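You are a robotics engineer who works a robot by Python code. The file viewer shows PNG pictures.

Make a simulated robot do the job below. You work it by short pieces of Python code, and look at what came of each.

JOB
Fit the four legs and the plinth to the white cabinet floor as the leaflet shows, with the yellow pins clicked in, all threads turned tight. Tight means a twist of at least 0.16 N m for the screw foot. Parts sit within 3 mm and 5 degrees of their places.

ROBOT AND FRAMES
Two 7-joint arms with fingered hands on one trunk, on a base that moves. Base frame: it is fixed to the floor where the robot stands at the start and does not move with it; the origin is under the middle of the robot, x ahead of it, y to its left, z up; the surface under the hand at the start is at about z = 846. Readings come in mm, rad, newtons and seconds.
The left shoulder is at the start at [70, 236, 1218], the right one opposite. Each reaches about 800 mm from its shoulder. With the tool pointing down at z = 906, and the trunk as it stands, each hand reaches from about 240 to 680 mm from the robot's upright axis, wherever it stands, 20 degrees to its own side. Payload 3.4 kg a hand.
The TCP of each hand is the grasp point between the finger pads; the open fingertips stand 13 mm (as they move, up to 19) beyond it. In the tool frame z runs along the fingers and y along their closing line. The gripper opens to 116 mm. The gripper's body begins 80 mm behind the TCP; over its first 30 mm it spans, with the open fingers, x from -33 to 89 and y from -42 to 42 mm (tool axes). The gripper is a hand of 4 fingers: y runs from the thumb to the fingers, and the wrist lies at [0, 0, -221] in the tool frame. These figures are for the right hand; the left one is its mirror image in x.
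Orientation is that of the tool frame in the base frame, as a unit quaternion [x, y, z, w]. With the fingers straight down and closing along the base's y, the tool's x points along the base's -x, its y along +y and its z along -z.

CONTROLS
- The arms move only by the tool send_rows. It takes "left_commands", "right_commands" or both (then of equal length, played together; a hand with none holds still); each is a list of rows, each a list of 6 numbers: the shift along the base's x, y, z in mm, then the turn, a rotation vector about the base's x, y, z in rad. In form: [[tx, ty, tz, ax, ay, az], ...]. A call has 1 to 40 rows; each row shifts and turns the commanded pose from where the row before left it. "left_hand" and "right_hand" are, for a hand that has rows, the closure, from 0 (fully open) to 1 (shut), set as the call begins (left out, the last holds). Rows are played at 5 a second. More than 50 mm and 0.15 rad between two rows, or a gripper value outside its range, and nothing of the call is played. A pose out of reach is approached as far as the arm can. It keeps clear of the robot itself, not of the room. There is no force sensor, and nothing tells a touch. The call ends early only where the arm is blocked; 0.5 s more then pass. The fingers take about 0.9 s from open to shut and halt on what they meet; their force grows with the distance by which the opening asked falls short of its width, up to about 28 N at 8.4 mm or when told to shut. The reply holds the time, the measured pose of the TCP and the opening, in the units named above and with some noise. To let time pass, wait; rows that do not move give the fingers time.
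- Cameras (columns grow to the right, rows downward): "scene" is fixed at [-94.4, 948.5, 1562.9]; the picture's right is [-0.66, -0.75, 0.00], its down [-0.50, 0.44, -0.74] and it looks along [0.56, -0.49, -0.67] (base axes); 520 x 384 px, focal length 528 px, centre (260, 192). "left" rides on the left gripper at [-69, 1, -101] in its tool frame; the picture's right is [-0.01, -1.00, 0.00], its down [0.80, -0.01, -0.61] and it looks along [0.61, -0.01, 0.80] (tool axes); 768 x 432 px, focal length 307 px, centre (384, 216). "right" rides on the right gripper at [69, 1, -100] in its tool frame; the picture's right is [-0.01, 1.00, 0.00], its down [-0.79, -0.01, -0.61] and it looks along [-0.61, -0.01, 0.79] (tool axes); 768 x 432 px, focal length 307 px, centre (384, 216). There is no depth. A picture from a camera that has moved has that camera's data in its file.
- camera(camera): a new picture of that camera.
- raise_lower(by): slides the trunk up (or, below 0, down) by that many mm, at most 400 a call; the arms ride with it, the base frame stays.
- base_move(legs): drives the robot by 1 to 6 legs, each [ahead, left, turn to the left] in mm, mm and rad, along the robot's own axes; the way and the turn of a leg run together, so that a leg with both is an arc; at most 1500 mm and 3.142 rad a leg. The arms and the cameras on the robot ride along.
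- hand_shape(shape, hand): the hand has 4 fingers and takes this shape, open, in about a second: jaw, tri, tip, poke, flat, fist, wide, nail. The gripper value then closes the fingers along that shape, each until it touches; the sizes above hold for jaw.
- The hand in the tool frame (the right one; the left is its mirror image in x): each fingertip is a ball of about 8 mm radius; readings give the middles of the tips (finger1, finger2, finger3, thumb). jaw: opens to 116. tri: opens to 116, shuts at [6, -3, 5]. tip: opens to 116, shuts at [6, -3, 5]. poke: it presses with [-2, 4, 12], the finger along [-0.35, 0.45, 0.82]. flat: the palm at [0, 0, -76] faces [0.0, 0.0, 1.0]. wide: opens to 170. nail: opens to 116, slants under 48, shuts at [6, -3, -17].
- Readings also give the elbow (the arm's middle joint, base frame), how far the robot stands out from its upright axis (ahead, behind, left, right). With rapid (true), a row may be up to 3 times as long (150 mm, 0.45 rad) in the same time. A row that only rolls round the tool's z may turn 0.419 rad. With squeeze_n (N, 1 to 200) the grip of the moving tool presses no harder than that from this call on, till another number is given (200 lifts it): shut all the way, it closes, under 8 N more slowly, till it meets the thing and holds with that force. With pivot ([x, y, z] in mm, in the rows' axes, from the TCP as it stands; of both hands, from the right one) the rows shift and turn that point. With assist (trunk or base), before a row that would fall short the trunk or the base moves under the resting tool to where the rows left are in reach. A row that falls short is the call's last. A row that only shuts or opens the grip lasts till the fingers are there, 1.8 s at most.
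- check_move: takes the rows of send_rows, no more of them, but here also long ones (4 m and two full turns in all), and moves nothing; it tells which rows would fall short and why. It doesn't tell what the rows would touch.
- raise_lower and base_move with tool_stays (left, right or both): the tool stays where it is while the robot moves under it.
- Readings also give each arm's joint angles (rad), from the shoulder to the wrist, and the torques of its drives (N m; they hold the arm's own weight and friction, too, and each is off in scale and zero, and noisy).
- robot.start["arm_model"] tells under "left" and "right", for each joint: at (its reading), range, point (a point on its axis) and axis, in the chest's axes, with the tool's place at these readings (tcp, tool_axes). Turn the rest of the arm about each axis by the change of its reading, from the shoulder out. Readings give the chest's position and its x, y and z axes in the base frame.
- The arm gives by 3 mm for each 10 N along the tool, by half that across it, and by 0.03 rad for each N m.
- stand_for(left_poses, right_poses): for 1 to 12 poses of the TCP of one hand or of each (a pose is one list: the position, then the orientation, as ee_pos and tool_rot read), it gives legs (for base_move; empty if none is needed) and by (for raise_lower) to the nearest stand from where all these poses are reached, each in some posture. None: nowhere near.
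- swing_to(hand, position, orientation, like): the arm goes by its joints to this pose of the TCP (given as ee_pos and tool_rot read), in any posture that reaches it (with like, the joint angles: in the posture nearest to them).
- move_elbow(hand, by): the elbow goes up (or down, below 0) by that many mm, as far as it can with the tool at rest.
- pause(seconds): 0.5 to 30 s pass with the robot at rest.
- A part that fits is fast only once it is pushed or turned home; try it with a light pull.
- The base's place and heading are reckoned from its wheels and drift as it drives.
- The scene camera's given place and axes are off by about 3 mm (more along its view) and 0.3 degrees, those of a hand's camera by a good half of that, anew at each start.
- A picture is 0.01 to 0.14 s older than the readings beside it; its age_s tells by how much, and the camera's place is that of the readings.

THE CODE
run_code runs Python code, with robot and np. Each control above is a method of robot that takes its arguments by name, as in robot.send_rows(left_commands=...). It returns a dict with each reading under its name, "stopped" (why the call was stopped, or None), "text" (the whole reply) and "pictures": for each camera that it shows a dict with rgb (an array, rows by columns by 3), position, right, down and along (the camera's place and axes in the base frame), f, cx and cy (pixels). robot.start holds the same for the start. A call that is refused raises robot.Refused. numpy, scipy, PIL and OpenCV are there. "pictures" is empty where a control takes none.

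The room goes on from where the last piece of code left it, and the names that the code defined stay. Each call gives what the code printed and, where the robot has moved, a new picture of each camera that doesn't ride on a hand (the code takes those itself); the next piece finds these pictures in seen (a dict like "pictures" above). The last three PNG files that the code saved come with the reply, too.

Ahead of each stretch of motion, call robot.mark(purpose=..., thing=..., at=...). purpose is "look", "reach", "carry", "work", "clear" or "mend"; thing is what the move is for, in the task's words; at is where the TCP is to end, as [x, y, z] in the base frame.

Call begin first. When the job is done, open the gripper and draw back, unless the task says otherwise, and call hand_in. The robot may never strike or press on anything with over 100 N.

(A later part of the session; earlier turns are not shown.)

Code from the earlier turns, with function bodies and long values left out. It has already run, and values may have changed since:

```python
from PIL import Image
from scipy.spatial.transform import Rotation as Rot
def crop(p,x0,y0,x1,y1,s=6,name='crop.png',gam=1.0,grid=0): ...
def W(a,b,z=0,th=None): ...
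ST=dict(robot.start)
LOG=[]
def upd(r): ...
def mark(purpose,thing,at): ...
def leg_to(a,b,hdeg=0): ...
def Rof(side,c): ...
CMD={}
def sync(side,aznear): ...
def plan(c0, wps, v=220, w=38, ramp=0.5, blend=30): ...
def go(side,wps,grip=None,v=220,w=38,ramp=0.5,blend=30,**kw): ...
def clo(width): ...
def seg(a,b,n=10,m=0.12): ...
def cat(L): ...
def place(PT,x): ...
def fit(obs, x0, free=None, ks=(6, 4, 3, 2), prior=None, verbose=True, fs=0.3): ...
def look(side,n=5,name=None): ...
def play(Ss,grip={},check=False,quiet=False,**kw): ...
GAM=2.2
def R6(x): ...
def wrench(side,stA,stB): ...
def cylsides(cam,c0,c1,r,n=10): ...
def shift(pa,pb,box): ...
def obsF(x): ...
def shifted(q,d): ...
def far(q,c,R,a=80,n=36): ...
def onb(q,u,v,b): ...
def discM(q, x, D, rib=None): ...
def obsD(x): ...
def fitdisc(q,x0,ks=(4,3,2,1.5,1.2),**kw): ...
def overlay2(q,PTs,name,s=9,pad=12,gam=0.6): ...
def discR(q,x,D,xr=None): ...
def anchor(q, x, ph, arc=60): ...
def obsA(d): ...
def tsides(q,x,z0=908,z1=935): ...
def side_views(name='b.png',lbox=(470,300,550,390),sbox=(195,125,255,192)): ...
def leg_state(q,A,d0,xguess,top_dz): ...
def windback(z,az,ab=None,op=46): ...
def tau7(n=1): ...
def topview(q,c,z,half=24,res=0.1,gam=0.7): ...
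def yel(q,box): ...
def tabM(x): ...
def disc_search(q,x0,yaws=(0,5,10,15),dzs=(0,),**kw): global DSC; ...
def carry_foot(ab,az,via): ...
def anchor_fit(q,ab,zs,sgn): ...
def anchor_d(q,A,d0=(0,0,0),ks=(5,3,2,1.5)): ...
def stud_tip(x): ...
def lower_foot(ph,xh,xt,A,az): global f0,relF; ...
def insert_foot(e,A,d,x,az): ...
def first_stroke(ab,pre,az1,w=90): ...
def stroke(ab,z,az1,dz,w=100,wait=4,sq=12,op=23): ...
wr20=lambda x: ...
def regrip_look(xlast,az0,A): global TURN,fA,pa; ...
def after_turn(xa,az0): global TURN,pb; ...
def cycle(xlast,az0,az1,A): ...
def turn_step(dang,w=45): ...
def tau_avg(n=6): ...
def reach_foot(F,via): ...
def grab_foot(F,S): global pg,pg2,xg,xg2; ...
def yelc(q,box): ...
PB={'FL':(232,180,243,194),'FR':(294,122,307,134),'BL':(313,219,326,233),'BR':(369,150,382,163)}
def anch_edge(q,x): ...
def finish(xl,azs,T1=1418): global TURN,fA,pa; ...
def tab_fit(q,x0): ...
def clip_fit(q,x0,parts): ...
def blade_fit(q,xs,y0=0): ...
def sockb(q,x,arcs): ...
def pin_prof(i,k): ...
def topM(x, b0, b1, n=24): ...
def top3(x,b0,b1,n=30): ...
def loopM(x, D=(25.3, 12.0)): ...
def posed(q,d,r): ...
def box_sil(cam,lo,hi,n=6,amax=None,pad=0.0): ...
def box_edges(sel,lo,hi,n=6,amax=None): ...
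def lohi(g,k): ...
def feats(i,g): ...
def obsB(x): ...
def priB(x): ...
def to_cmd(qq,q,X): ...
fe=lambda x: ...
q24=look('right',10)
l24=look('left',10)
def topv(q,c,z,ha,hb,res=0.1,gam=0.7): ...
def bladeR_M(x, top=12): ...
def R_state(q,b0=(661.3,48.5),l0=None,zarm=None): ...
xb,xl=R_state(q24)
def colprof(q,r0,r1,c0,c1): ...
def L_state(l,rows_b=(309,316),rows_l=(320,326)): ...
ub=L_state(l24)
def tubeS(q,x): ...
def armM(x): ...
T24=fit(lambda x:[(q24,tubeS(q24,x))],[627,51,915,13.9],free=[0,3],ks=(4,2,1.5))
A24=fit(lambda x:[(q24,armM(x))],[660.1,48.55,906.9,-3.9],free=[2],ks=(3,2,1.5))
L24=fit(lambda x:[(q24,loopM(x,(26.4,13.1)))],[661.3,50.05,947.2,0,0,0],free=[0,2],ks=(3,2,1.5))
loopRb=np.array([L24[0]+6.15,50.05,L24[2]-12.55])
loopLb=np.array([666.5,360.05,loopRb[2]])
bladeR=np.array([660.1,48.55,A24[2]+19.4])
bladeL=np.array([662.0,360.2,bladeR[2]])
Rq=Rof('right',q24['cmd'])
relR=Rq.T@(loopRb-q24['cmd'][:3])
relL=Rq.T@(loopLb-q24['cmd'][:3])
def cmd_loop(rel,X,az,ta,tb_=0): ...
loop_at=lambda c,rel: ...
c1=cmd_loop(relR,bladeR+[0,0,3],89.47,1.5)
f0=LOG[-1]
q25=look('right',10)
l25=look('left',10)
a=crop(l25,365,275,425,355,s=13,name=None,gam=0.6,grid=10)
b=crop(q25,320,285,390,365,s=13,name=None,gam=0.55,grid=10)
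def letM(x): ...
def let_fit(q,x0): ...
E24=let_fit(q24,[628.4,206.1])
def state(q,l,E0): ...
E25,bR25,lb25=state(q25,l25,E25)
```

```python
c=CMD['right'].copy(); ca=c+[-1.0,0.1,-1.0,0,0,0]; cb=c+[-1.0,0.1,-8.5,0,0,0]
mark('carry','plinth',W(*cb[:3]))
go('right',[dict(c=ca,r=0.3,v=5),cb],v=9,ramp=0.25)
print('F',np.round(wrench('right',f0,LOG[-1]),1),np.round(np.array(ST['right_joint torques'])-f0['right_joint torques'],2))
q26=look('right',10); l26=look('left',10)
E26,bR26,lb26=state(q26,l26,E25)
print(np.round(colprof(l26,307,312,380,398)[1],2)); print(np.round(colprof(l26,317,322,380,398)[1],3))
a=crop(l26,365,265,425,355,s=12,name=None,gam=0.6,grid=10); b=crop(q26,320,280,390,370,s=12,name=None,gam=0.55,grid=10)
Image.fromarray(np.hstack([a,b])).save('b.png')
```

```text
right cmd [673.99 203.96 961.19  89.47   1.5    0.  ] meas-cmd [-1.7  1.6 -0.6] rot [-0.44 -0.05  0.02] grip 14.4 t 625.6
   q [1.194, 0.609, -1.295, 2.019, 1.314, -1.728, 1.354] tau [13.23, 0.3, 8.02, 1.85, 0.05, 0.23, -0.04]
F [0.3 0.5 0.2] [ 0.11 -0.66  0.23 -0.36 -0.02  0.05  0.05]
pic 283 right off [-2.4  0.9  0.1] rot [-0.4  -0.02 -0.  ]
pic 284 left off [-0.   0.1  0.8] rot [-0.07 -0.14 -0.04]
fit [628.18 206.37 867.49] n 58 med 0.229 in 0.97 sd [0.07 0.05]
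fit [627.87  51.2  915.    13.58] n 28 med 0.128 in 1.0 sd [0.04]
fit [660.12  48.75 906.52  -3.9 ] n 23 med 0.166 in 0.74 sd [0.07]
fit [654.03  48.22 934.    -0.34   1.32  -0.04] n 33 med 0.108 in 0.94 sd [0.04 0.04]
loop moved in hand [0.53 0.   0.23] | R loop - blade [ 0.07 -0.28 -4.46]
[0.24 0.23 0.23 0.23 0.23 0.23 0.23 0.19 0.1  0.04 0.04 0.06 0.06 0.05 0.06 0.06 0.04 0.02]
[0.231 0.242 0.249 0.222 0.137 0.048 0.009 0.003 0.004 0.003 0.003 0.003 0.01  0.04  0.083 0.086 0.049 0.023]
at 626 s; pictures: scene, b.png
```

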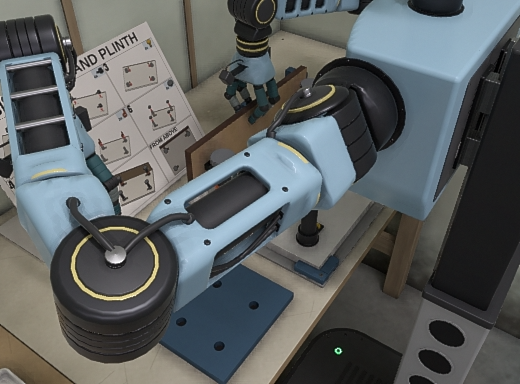

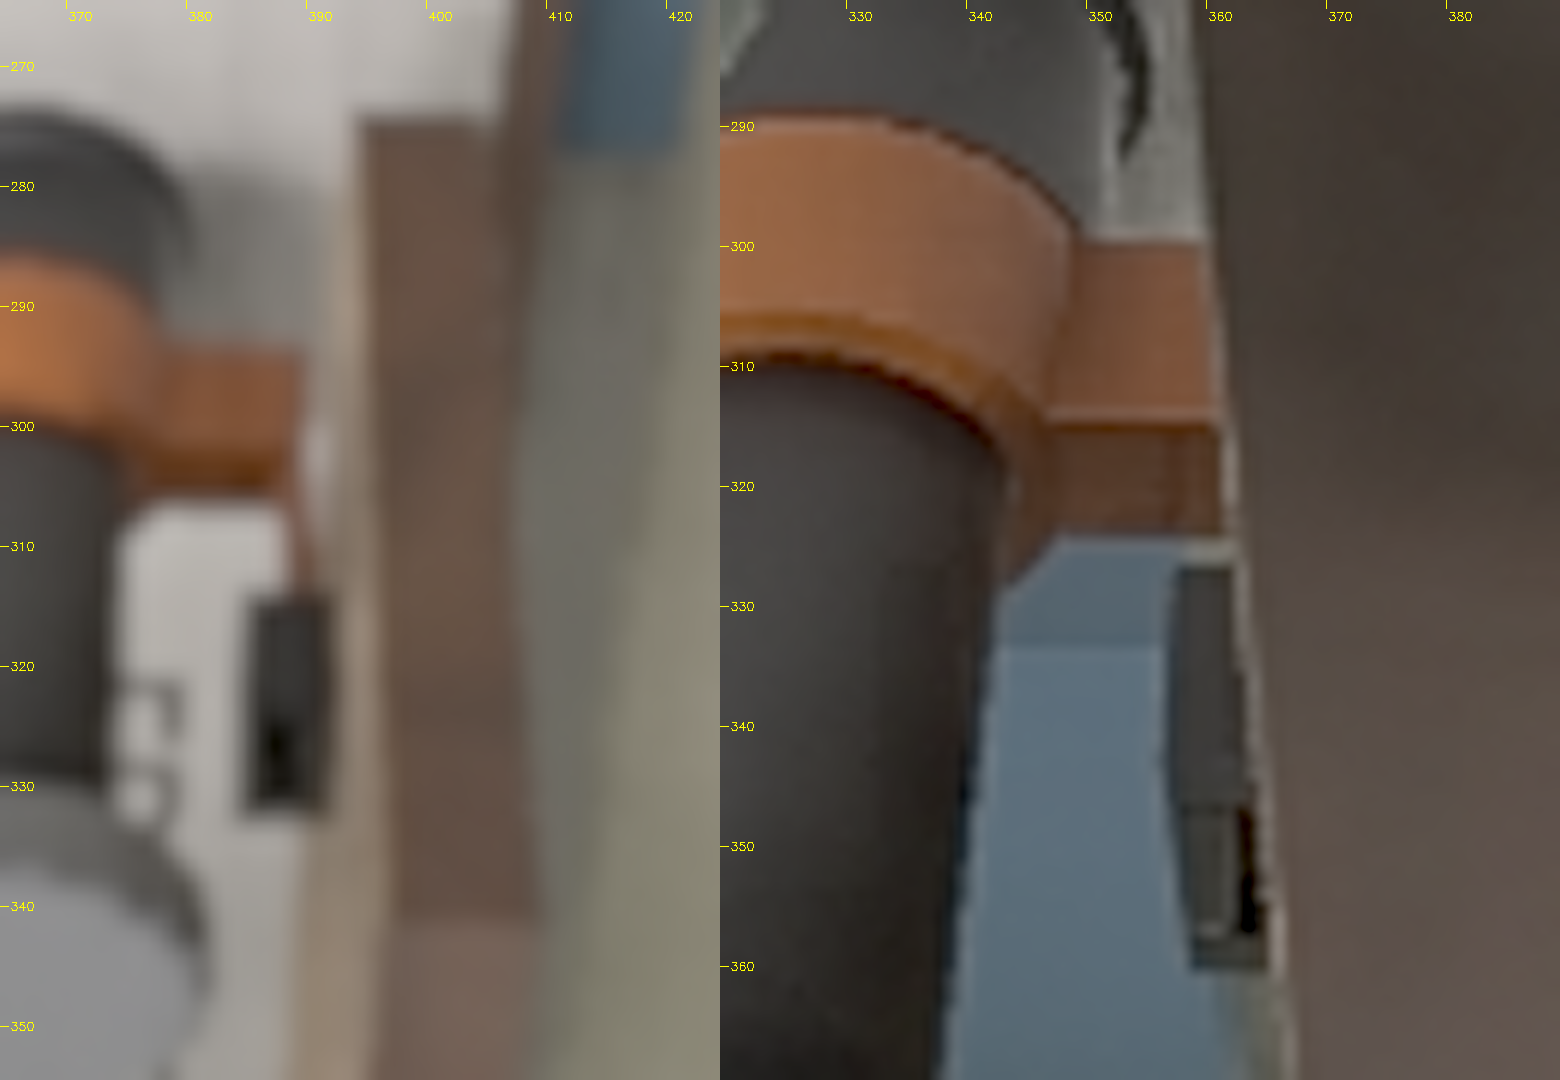

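```python
def Lgap(l,rows_l,ub=389.4):
    u,v=colprof(l,*rows_l,378,399); i0=int(np.argmin(np.convolve(v,np.ones(3),'same')[3:-3]))+3
    hiL=np.median(v[:3]); hiR=v[i0:i0+9].max()
    def cross(idx,lvl):
        for i,j in zip(idx[:-1],idx[1:]):
            if v[i]<lvl<=v[j]: return u[i]+(u[j]-u[i])*(lvl-v[i])/(v[j]-v[i])
    a=cross(list(range(i0,-1,-1)),hiL/2); b=cross(list(range(i0,len(u))),hiR/2)
    X=onb(l,(a+b)/2,np.mean(rows_l),372.5); B=onb(l,ub,312,360.2); print('L loop cols',round(a,2),round(b,2),'loop - blade in a',round(X[0]-B[0],2)); return X[0]-B[0]
g=Lgap(l26,(317,322))
c=CMD['right'].copy(); pr=loop_at(c,relR)
c2=cmd_loop(relR,pr+[0.1,1.8,-0.8],c[3]+np.degrees(g/310),1.5); print(c2-c)
mark('carry','plinth',W(*c2[:3]))
play({'right':np.array([c,(c+c2)/2,c2])})
print('F',np.round(wrench('right',f0,LOG[-1]),1))
q27=look('right',10); l27=look('left',10)
E27,bR27,lb27=state(q27,l27,E26); g=Lgap(l27,(317,322))
print('L loop - blade in b',round((q27['cmd'][:3]+q27['Rt']@q24['Rt'].T@(loopLb-q24['cmd'][:3]))[1]-(bladeL[1]+E27[1]-E24[1]),2))
a=crop(l27,365,265,425,355,s=12,name=None,gam=0.6,grid=10); b=crop(q27,320,280,390,370,s=12,name=None,gam=0.55,grid=10)
Image.fromarray(np.hstack([a,b])).save('b.png')
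```

```text
L loop cols 384.27 393.08 loop - blade in a -1.67
[ 0.941  1.718 -0.802 -0.309  0.     0.   ]
right cmd [674.93 205.68 960.39  89.16   1.5    0.  ] meas-cmd [-1.9  2.  -0.7] rot [-0.12 -0.1  -0.09] grip 14.3 t 626.8
   q [1.19, 0.607, -1.293, 2.016, 1.312, -1.721, 1.356] tau [14.03, -0.2, 8.11, 1.34, 0.1, 0.15, -0.14]
F [0.2 0.3 1.4]
pic 285 right off [-2.6  1.2  0.2] rot [-0.02 -0.11 -0.15]
pic 286 left off [-0.2  0.1  0.9] rot [-0.07 -0.15 -0.04]
fit [629.17 206.43 867.37] n 58 med 0.193 in 0.97 sd [0.05 0.04]
fit [627.96  51.27 915.    13.58] n 28 med 0.102 in 1.0 sd [0.03]
fit [660.21  48.82 906.02  -3.9 ] n 23 med 0.202 in 0.83 sd [0.1]
fit [653.85  50.3  932.08  -0.79   1.71  -0.13] n 34 med 0.106 in 0.88 sd [0.04 0.04]
loop moved in hand [0.61 0.   0.19] | R loop - blade [-0.18  1.77 -5.88]
L loop cols 385.02 393.94 loop - blade in a -0.63
L loop - blade in b -0.03
at 627 s; pictures: scene, b.png
```

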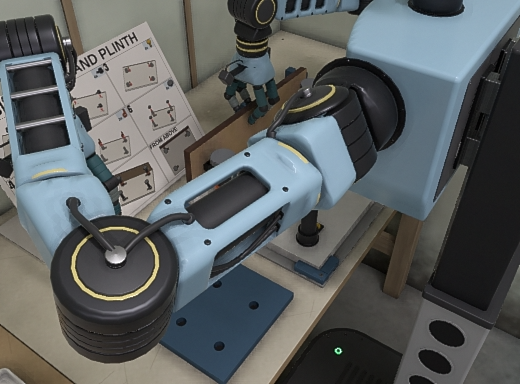

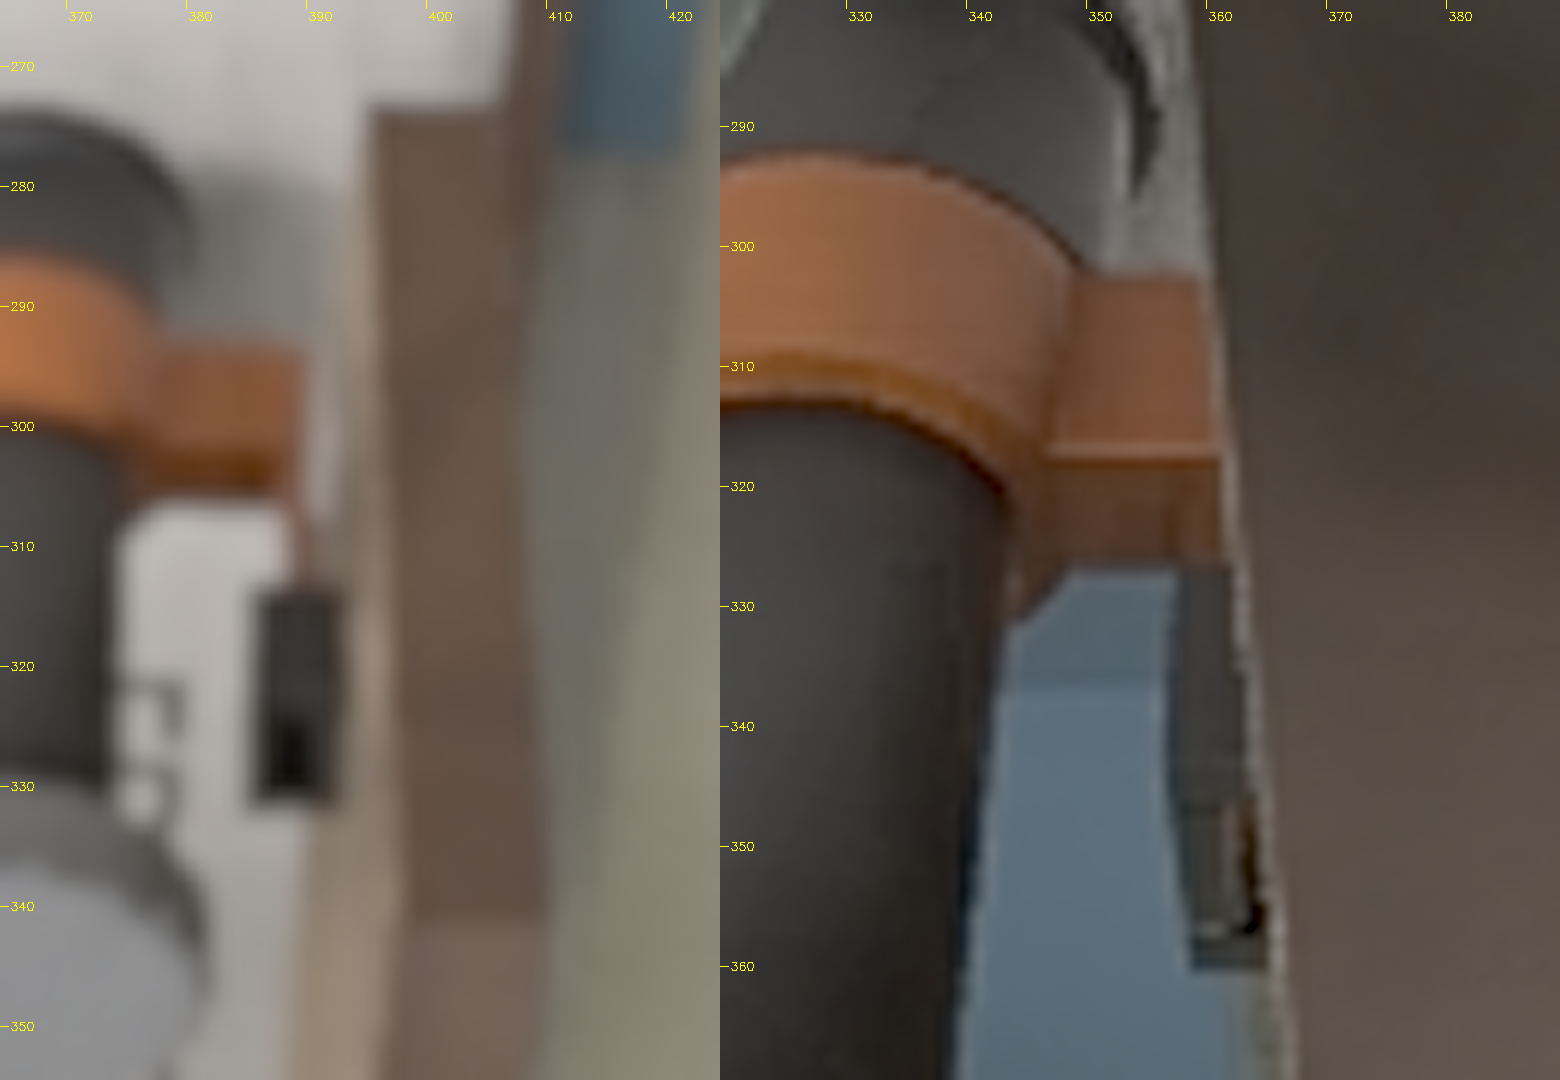

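```python
c=CMD['right'].copy(); pr=loop_at(c,relR)
ca=cmd_loop(relR,pr+[0.25,0,0],c[3]-0.10,1.4); cb=cmd_loop(relR,pr+[0.3,0,-0.5],c[3]-0.12,0.1)
mark('carry','plinth',W(*cb[:3]))
S=np.r_[[c],[ca],[ca+(cb-ca)*t for t in (0.15,0.35,0.55,0.75,0.9,1.0)]]
play({'right':S})
print('F',np.round(wrench('right',f0,LOG[-1]),1),np.round(np.array(ST['right_joint torques'])-f0['right_joint torques'],2))
q28=look('right',10); l28=look('left',10)
E28,bR28,lb28=state(q28,l28,E27); g=Lgap(l28,(311,316))
for l in (l24,l27,l28):
    u,v=np.arange(255,290),((l['f32'][255:290,399:403]/255)**GAM).mean((1,2)); k=int(np.argmin(np.diff(v)[8:]))+8
    w=-np.diff(v)[k-2:k+3]; r=((u[k-2:k+3]+.5)*w).sum()/w.sum(); print('left end bottom row',round(r,2),np.round(onb(l,401,r,405),1))
a=crop(l28,365,255,425,345,s=12,name=None,gam=0.6,grid=10); b=crop(q28,320,280,390,370,s=12,name=None,gam=0.55,grid=10)
Image.fromarray(np.hstack([a,b])).save('b.png')
```

```text
right cmd [675.56 206.59 956.08  89.04   0.1    0.  ] meas-cmd [-1.6 -0.   1. ] rot [-0.1  -0.    0.12] grip 14.3 t 628.3
   q [1.194, 0.586, -1.309, 1.998, 1.3, -1.735, 1.361] tau [14.52, -0.34, 7.86, 1.71, -0.04, 0.04, -0.03]
F [ 0.5 -0.   2.1] [ 1.4  -1.3   0.07 -0.5  -0.11 -0.14  0.06]
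pic 287 right off [-1.8  0.1  0.4] rot [-0.08 -0.07  0.08]
pic 288 left off [-0.1  0.2  0.8] rot [-0.07 -0.14 -0.04]
fit [628.65 206.87 867.23] n 58 med 0.176 in 0.91 sd [0.04 0.03]
fit [627.64  51.7  915.    13.58] n 28 med 0.11 in 1.0 sd [0.03]
fit [659.88  49.25 905.36  -3.9 ] n 24 med 0.122 in 0.88 sd [0.05]
fit [654.57  50.48 931.77  -0.68   0.24  -0.09] n 30 med 0.107 in 0.97 sd [0.03 0.06]
loop moved in hand [0.42 0.   0.19] | R loop - blade [ 0.86  1.21 -5.54]
L loop cols 385.83 394.74 loop - blade in a 0.59
left end bottom row 276.42 [676.6 405.  890.7]
left end bottom row 272.79 [677.2 405.  884.3]
left end bottom row 268.31 [677.6 405.  876.1]
at 629 s; pictures: scene, b.png
```

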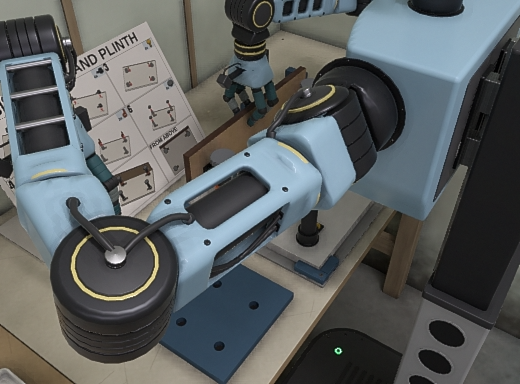

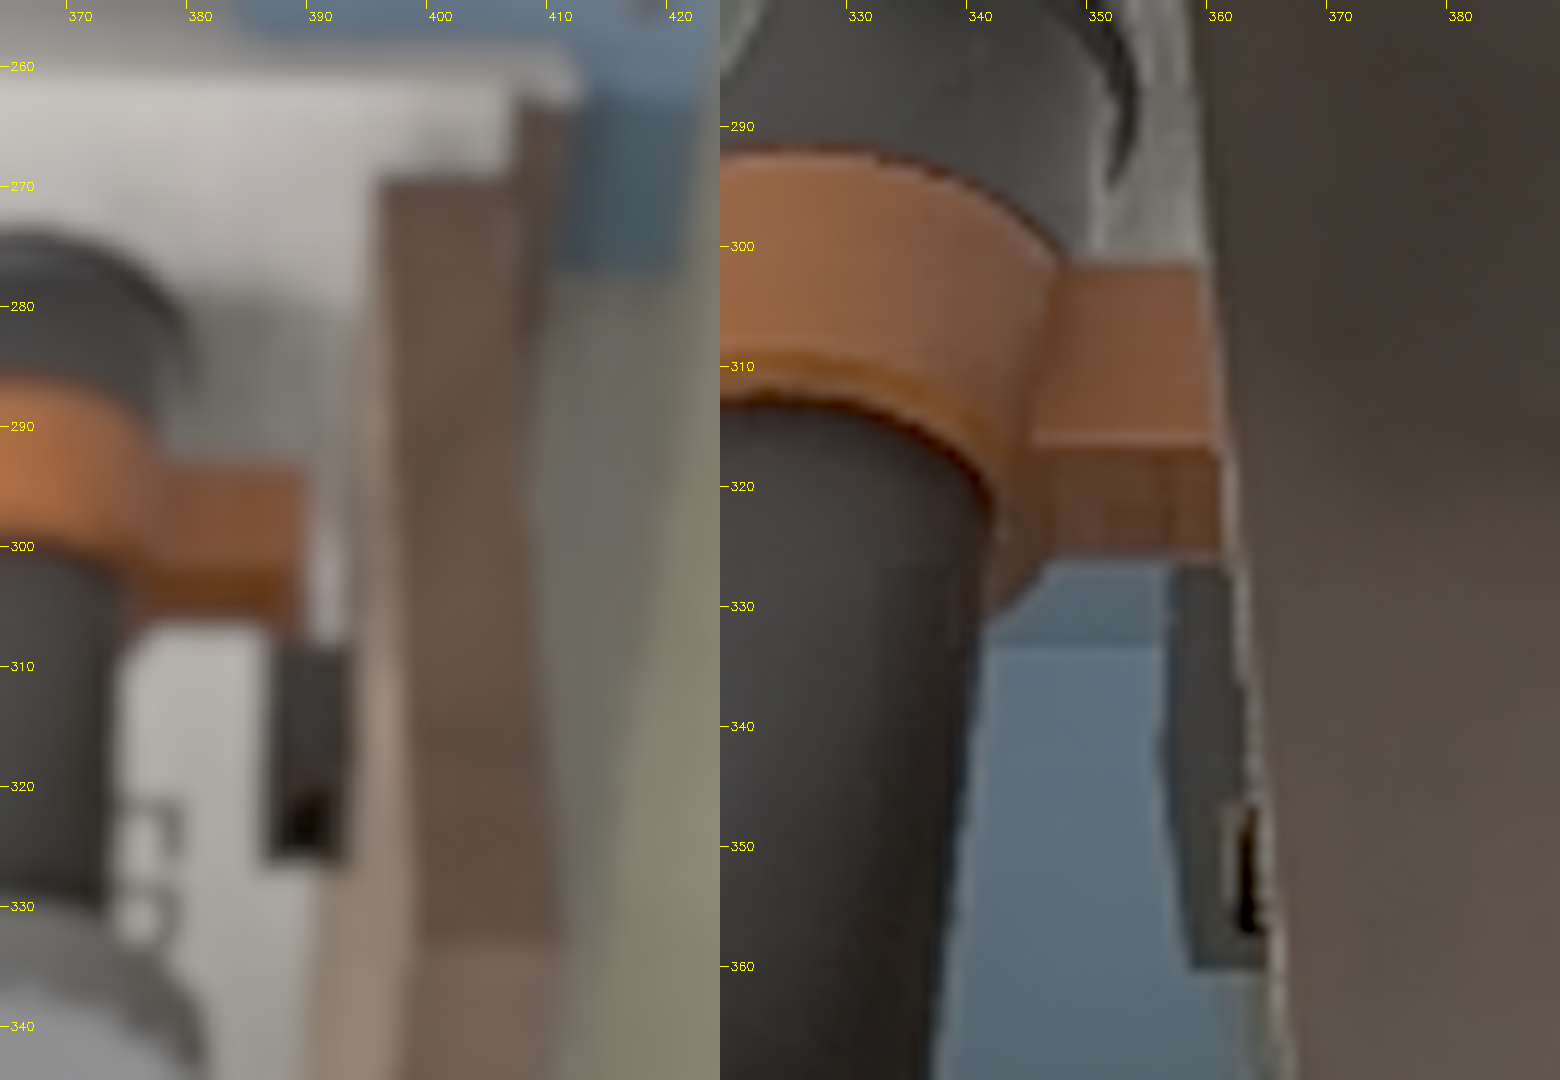

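```python
c=CMD['right'].copy(); t=c+[-0.5,1.1,-12.0,0,-0.1,0]
mark('carry','plinth',W(*t[:3]))
go('right',[dict(c=c+[-0.5,1.1,-4,0,-0.1,0],r=1),t],v=12,ramp=0.3)
print('F',np.round(wrench('right',f0,LOG[-1]),1),np.round(np.array(ST['right_joint torques'])-f0['right_joint torques'],2))
q29=look('right',10); l29=look('left',10)
E29,bR29,lb29=state(q29,l29,E28)
a=crop(l29,365,250,425,340,s=12,name=None,gam=0.6,grid=10); b=crop(q29,320,290,390,380,s=12,name=None,gam=0.55,grid=10)
Image.fromarray(np.hstack([a,b])).save('b.png')
```

```text
right cmd [675.06 207.69 944.08  89.04   0.     0.  ] meas-cmd [-1.9 -0.1  1.8] rot [ 0.05 -0.25  0.03] grip 14.4 t 630.2
   q [1.176, 0.583, -1.326, 1.993, 1.272, -1.717, 1.361] tau [11.84, 0.47, 6.59, 2.19, 0.18, 0.25, -0.13]
F [-0.5  0.7 -3.5] [-1.28 -0.49 -1.2  -0.02  0.11  0.07 -0.04]
pic 289 right off [-3.   0.2  1.7] rot [-0.01 -0.18  0.03]
pic 290 left off [-0.4  0.2  1. ] rot [-0.07 -0.16 -0.04]
fit [629.52 206.73 865.93] n 58 med 0.186 in 0.95 sd [0.04 0.04]
fit [628.24  51.56 915.    13.58] n 28 med 0.09 in 0.96 sd [0.02]
fit [660.48  49.11 904.3   -3.9 ] n 19 med 0.264 in 0.84 sd [0.13]
fit [654.14  51.6  920.57  -0.73   0.22  -0.2 ] n 35 med 0.111 in 0.86 sd [0.03 0.05]
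loop moved in hand [0.58 0.   0.97] | R loop - blade [ -0.15   2.46 -15.66]
at 630 s; pictures: scene, b.png
```

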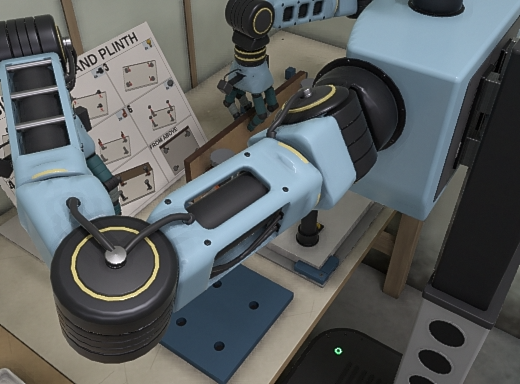

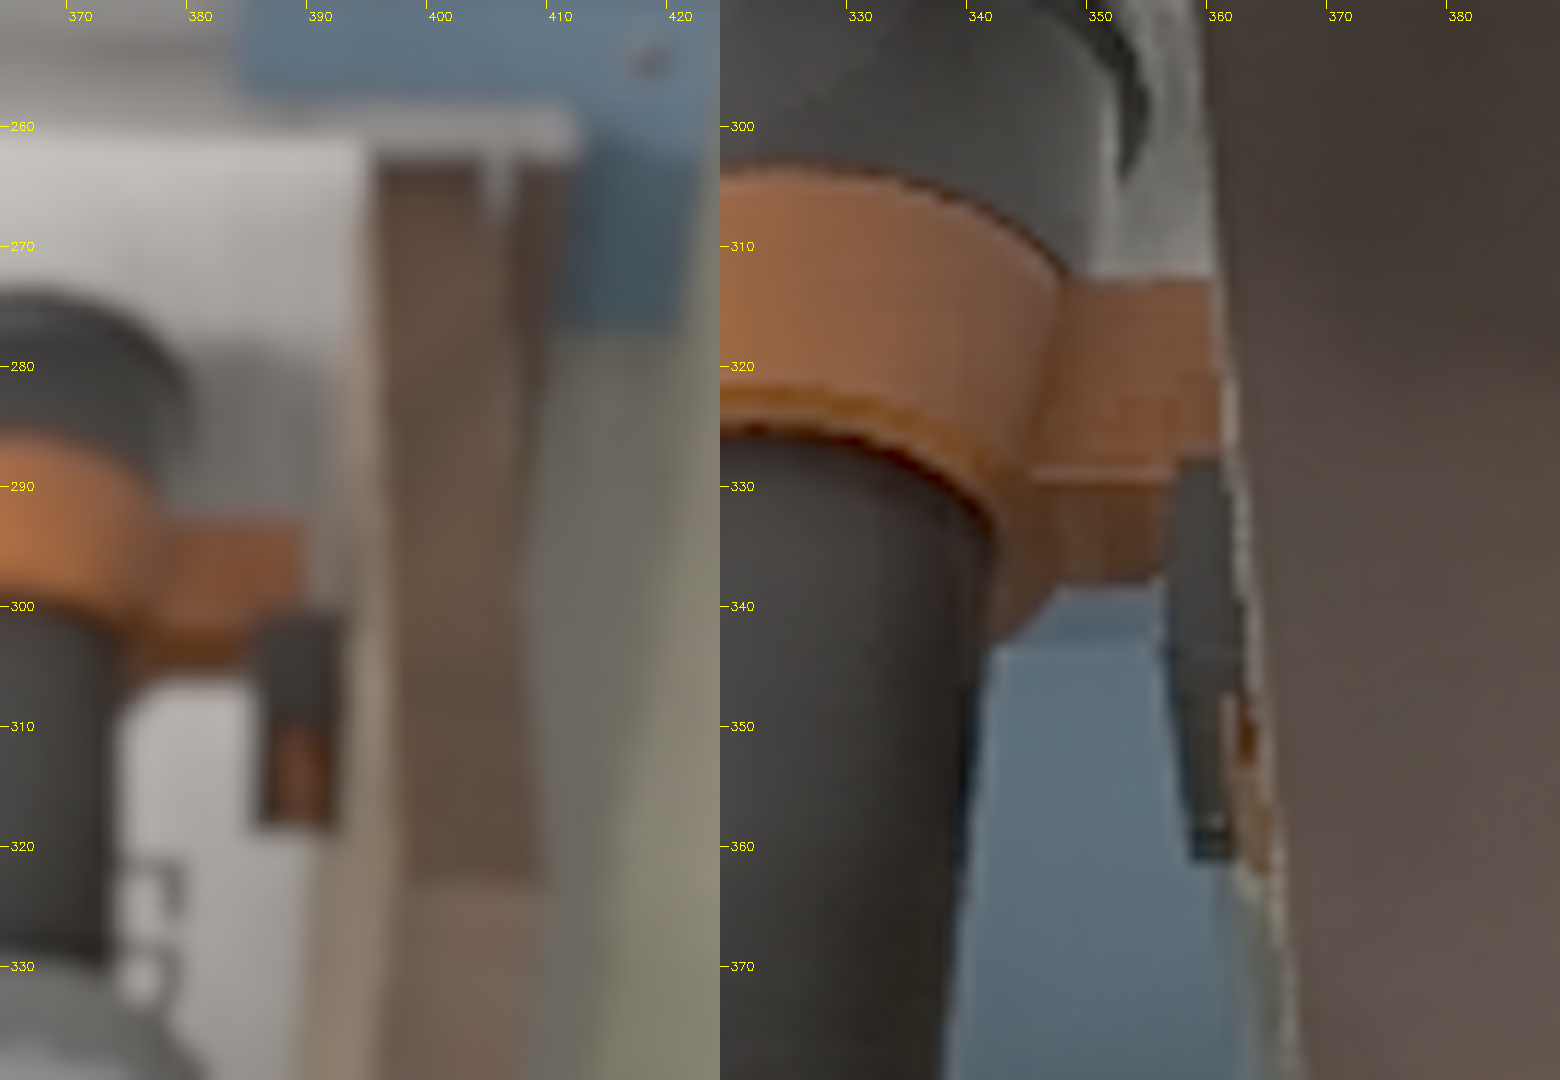

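```python
c=CMD['right'].copy(); t=c+[0,0,-4.5,0,0,0]
mark('work','plinth',W(*t[:3]))
go('right',[t],v=10,ramp=0.25)
print('F',np.round(wrench('right',f0,LOG[-1]),1))
q30=look('right',10); l30=look('left',10)
E30,bR30,lb30=state(q30,l30,E29)
print('left shift',shift(l29,l30,(392,256,416,335)),'ref',shift(l29,l30,(345,265,385,360)))
a=crop(l30,365,250,425,340,s=12,name=None,gam=0.6,grid=10); b=crop(q30,320,290,390,380,s=12,name=None,gam=0.55,grid=10)
Image.fromarray(np.hstack([a,b])).save('b.png')
```

```text
right cmd [675.06 207.69 939.58  89.04   0.     0.  ] meas-cmd [-1.7 -0.   5.9] rot [ 0.05 -0.25  0.03] grip 14.7 t 631.2
   q [1.175, 0.583, -1.326, 1.988, 1.271, -1.714, 1.356] tau [8.04, 1.02, 3.37, 0.37, -0.37, 0.21, -0.17]
F [  1.9   0.6 -16.4]
pic 291 right off [-2.9  0.2  5.8] rot [ 0.02 -0.21  0.03]
pic 292 left off [-1.5 -0.6  0.2] rot [-0.11 -0.19  0.  ]
fit [629.27 206.7  861.8 ] n 58 med 0.18 in 0.91 sd [0.04 0.04]
fit [628.07  51.54 915.    13.58] n 28 med 0.12 in 1.0 sd [0.03]
fit [660.32  49.09 900.62  -3.9 ] n 20 med 0.072 in 0.65 sd [0.03]
fit [654.01  51.61 916.68  -0.73   0.25  -0.24] n 34 med 0.108 in 0.94 sd [0.04 0.05]
loop moved in hand [0.43 0.   1.66] | R loop - blade [ -0.11   2.49 -15.87]
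left shift [ 0.432 -0.053] ref [ 0.569 -0.054]
at 631 s; pictures: scene, b.png
```

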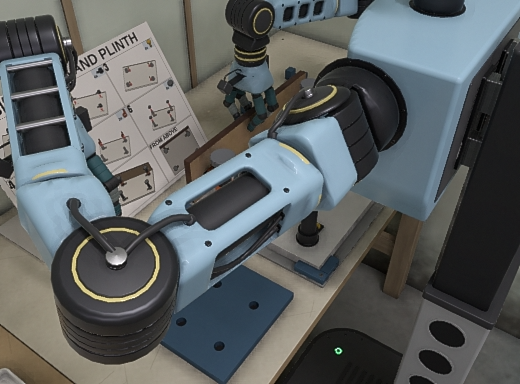

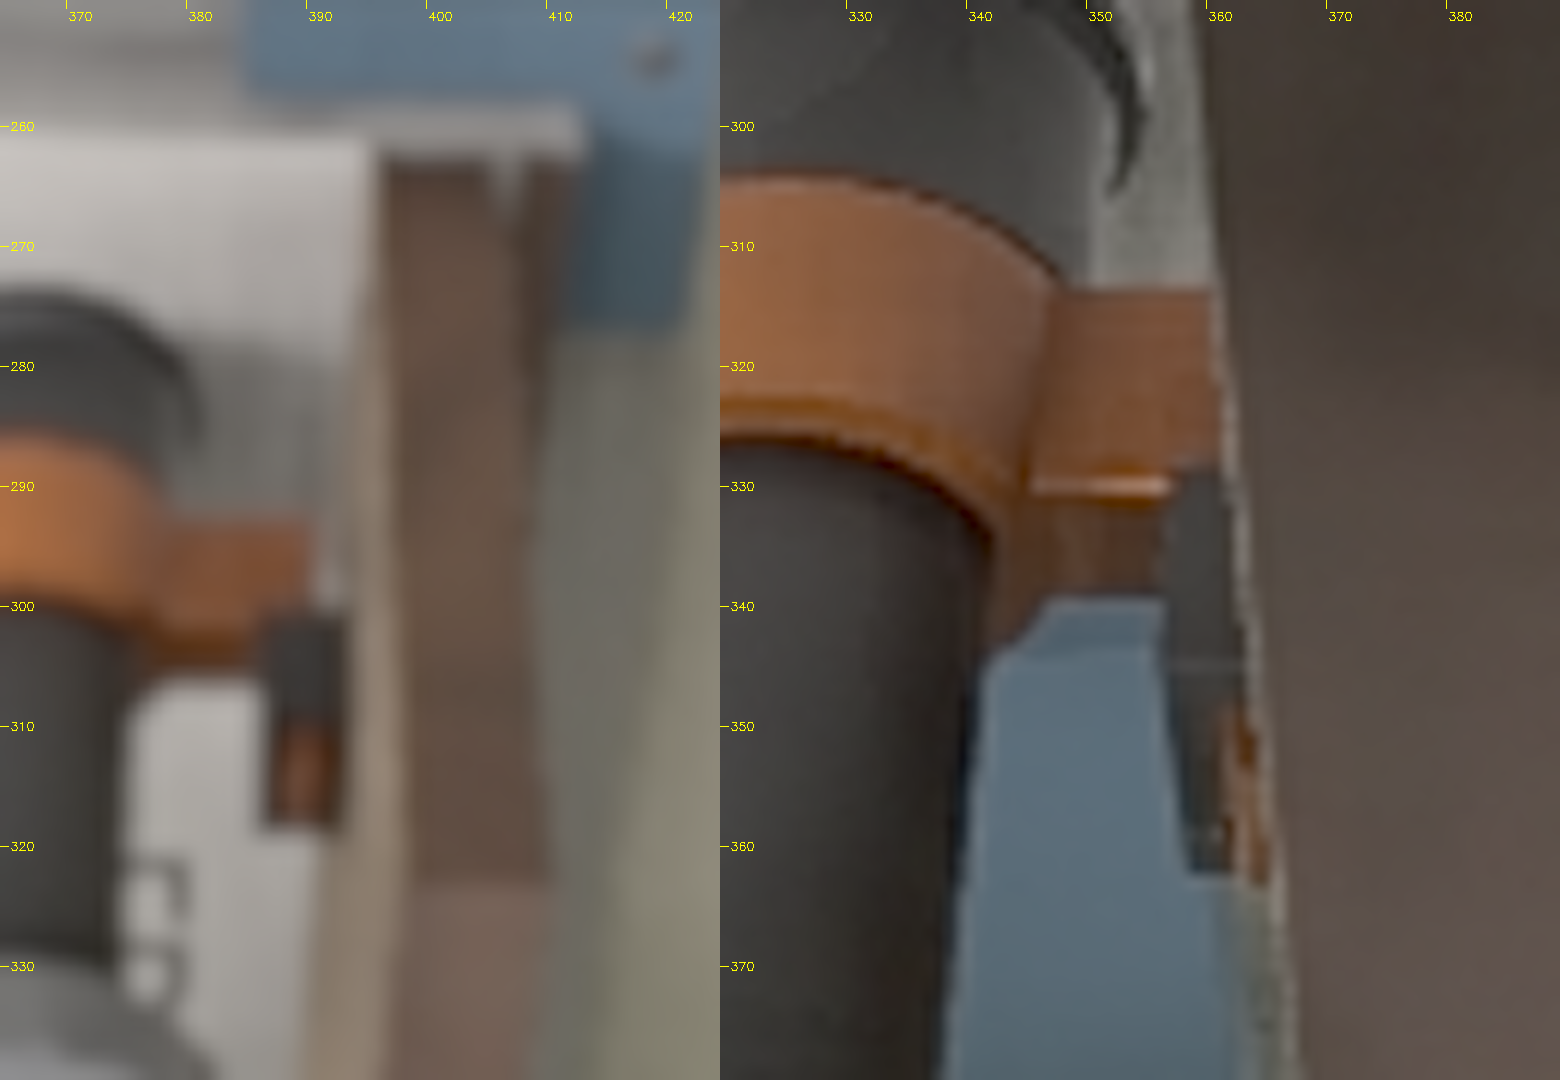

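```python
c=CMD['right'].copy(); c1=c+[0,0,3,0,0,0]
t=np.array([640,206,1060,90,0,0.])
S=np.r_[[c],[c1],[c1],plan(c1,[dict(c=[c[0],c[1],1015,*c[3:]],v=130,r=25),t],v=160,w=41,ramp=0.45)]
mark('clear','plinth',W(*t[:3]))
play({'right':S},{'right':clo(70)},squeeze_n=200)
q31=look('right',10); l31=look('left',10)
crop(q31,0,0,768,432,s=2,name='a.png',gam=0.7,grid=40)
crop(l31,335,245,445,385,s=8,name='b.png',gam=0.6,grid=10)
print('left shift',shift(l30,l31,(392,256,416,335)),'ref',shift(l30,l31,(345,265,385,360)))
```

```text
right cmd [ 640.  206. 1060.   90.    0.    0.] meas-cmd [-0.4  0.2  0.6] rot [-0.43 -0.19  0.06] grip 69.2 t 633.6
   q [1.525, 0.613, -1.312, 2.115, 1.655, -1.791, 1.506] tau [11.71, 0.13, 6.32, 0.34, 0.1, 0.05, 0.01]
pic 293 right off [-1.2  0.1  0.4] rot [-0.36 -0.17 -0.07]
pic 294 left off [-0.7 -0.2  0.4] rot [-0.07 -0.14 -0.03]
left shift [-0.554  0.05 ] ref [-0.604  0.074]
at 634 s; pictures: scene, a.png, b.png
```

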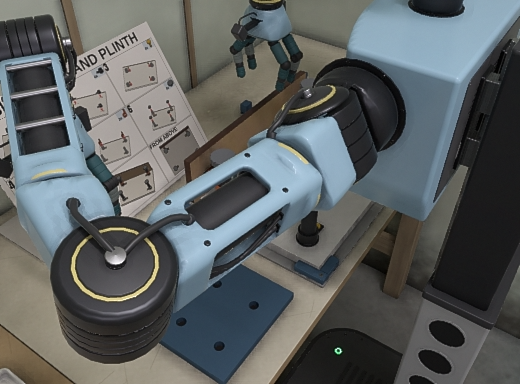

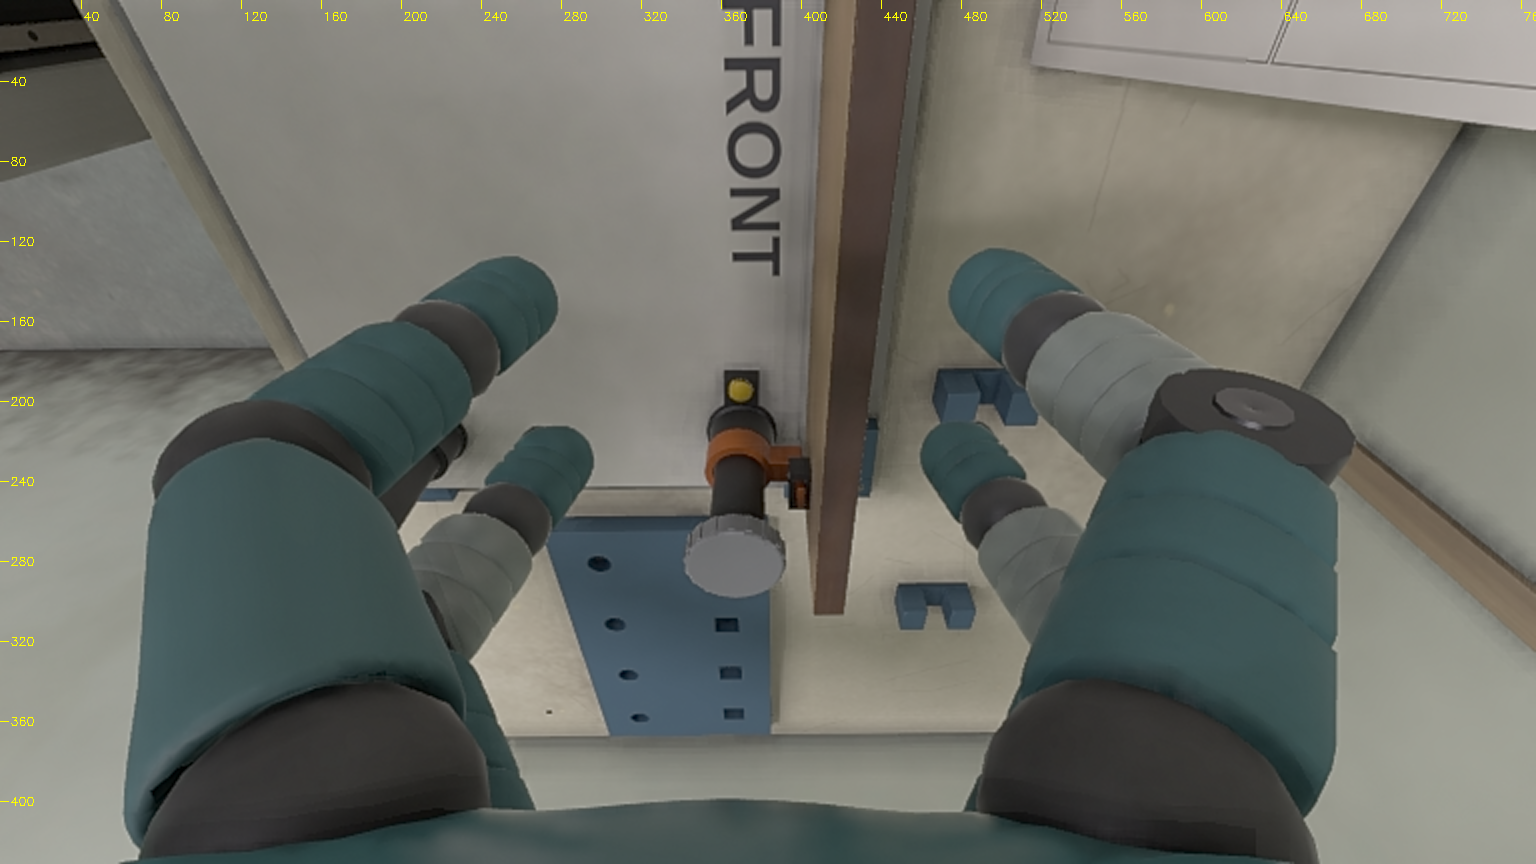

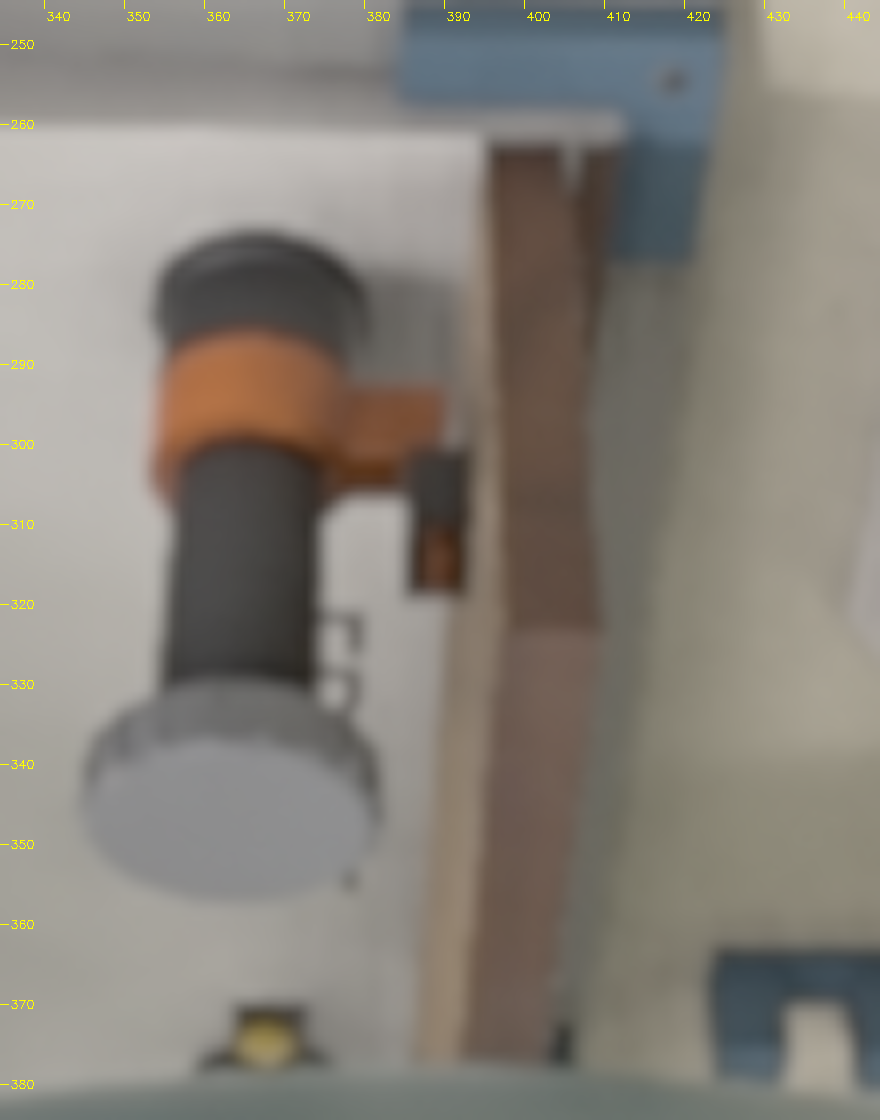

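```python
mark('clear','plinth',W(465,206,1060))
upd(robot.base_move(legs=[leg_to(105,280)]))
sync('left',90); sync('right',90); print(CMD)
s32=look('scene',30); q32=look('right',8); l32=look('left',8)
print({k:yelc(s32,b).tolist() for k,b in PB.items()})
crop(s32,150,20,440,290,s=5,name='a.png',gam=0.8,grid=20)
crop(q32,0,0,768,432,s=2,name='b.png',gam=0.7,grid=40)
crop(l32,280,200,600,400,s=4,name='c.png',gam=0.7,grid=20)
```

```text
{'left': array([ 478.742,  650.298, 1070.9  ,   90.381,   -0.071,    0.09 ]), 'right': array([ 467.843,  204.802, 1061.   ,   89.808,   -0.02 ,   -0.161])}
pic 296 right off [-0.4 -0.8 -0.4] rot [ 0.01  0.06 -0.08]
pic 297 left off [ 0.1 -1.2 -0.2] rot [0.16 0.01 0.02]
{'FL': [236.09, 186.48, 1084.05], 'FR': [300.2, 127.42, 727.37], 'BL': [318.13, 225.06, 1004.98], 'BR': [375.09, 156.51, 1248.38]}
at 636 s; pictures: scene, a.png, b.png, c.png
```

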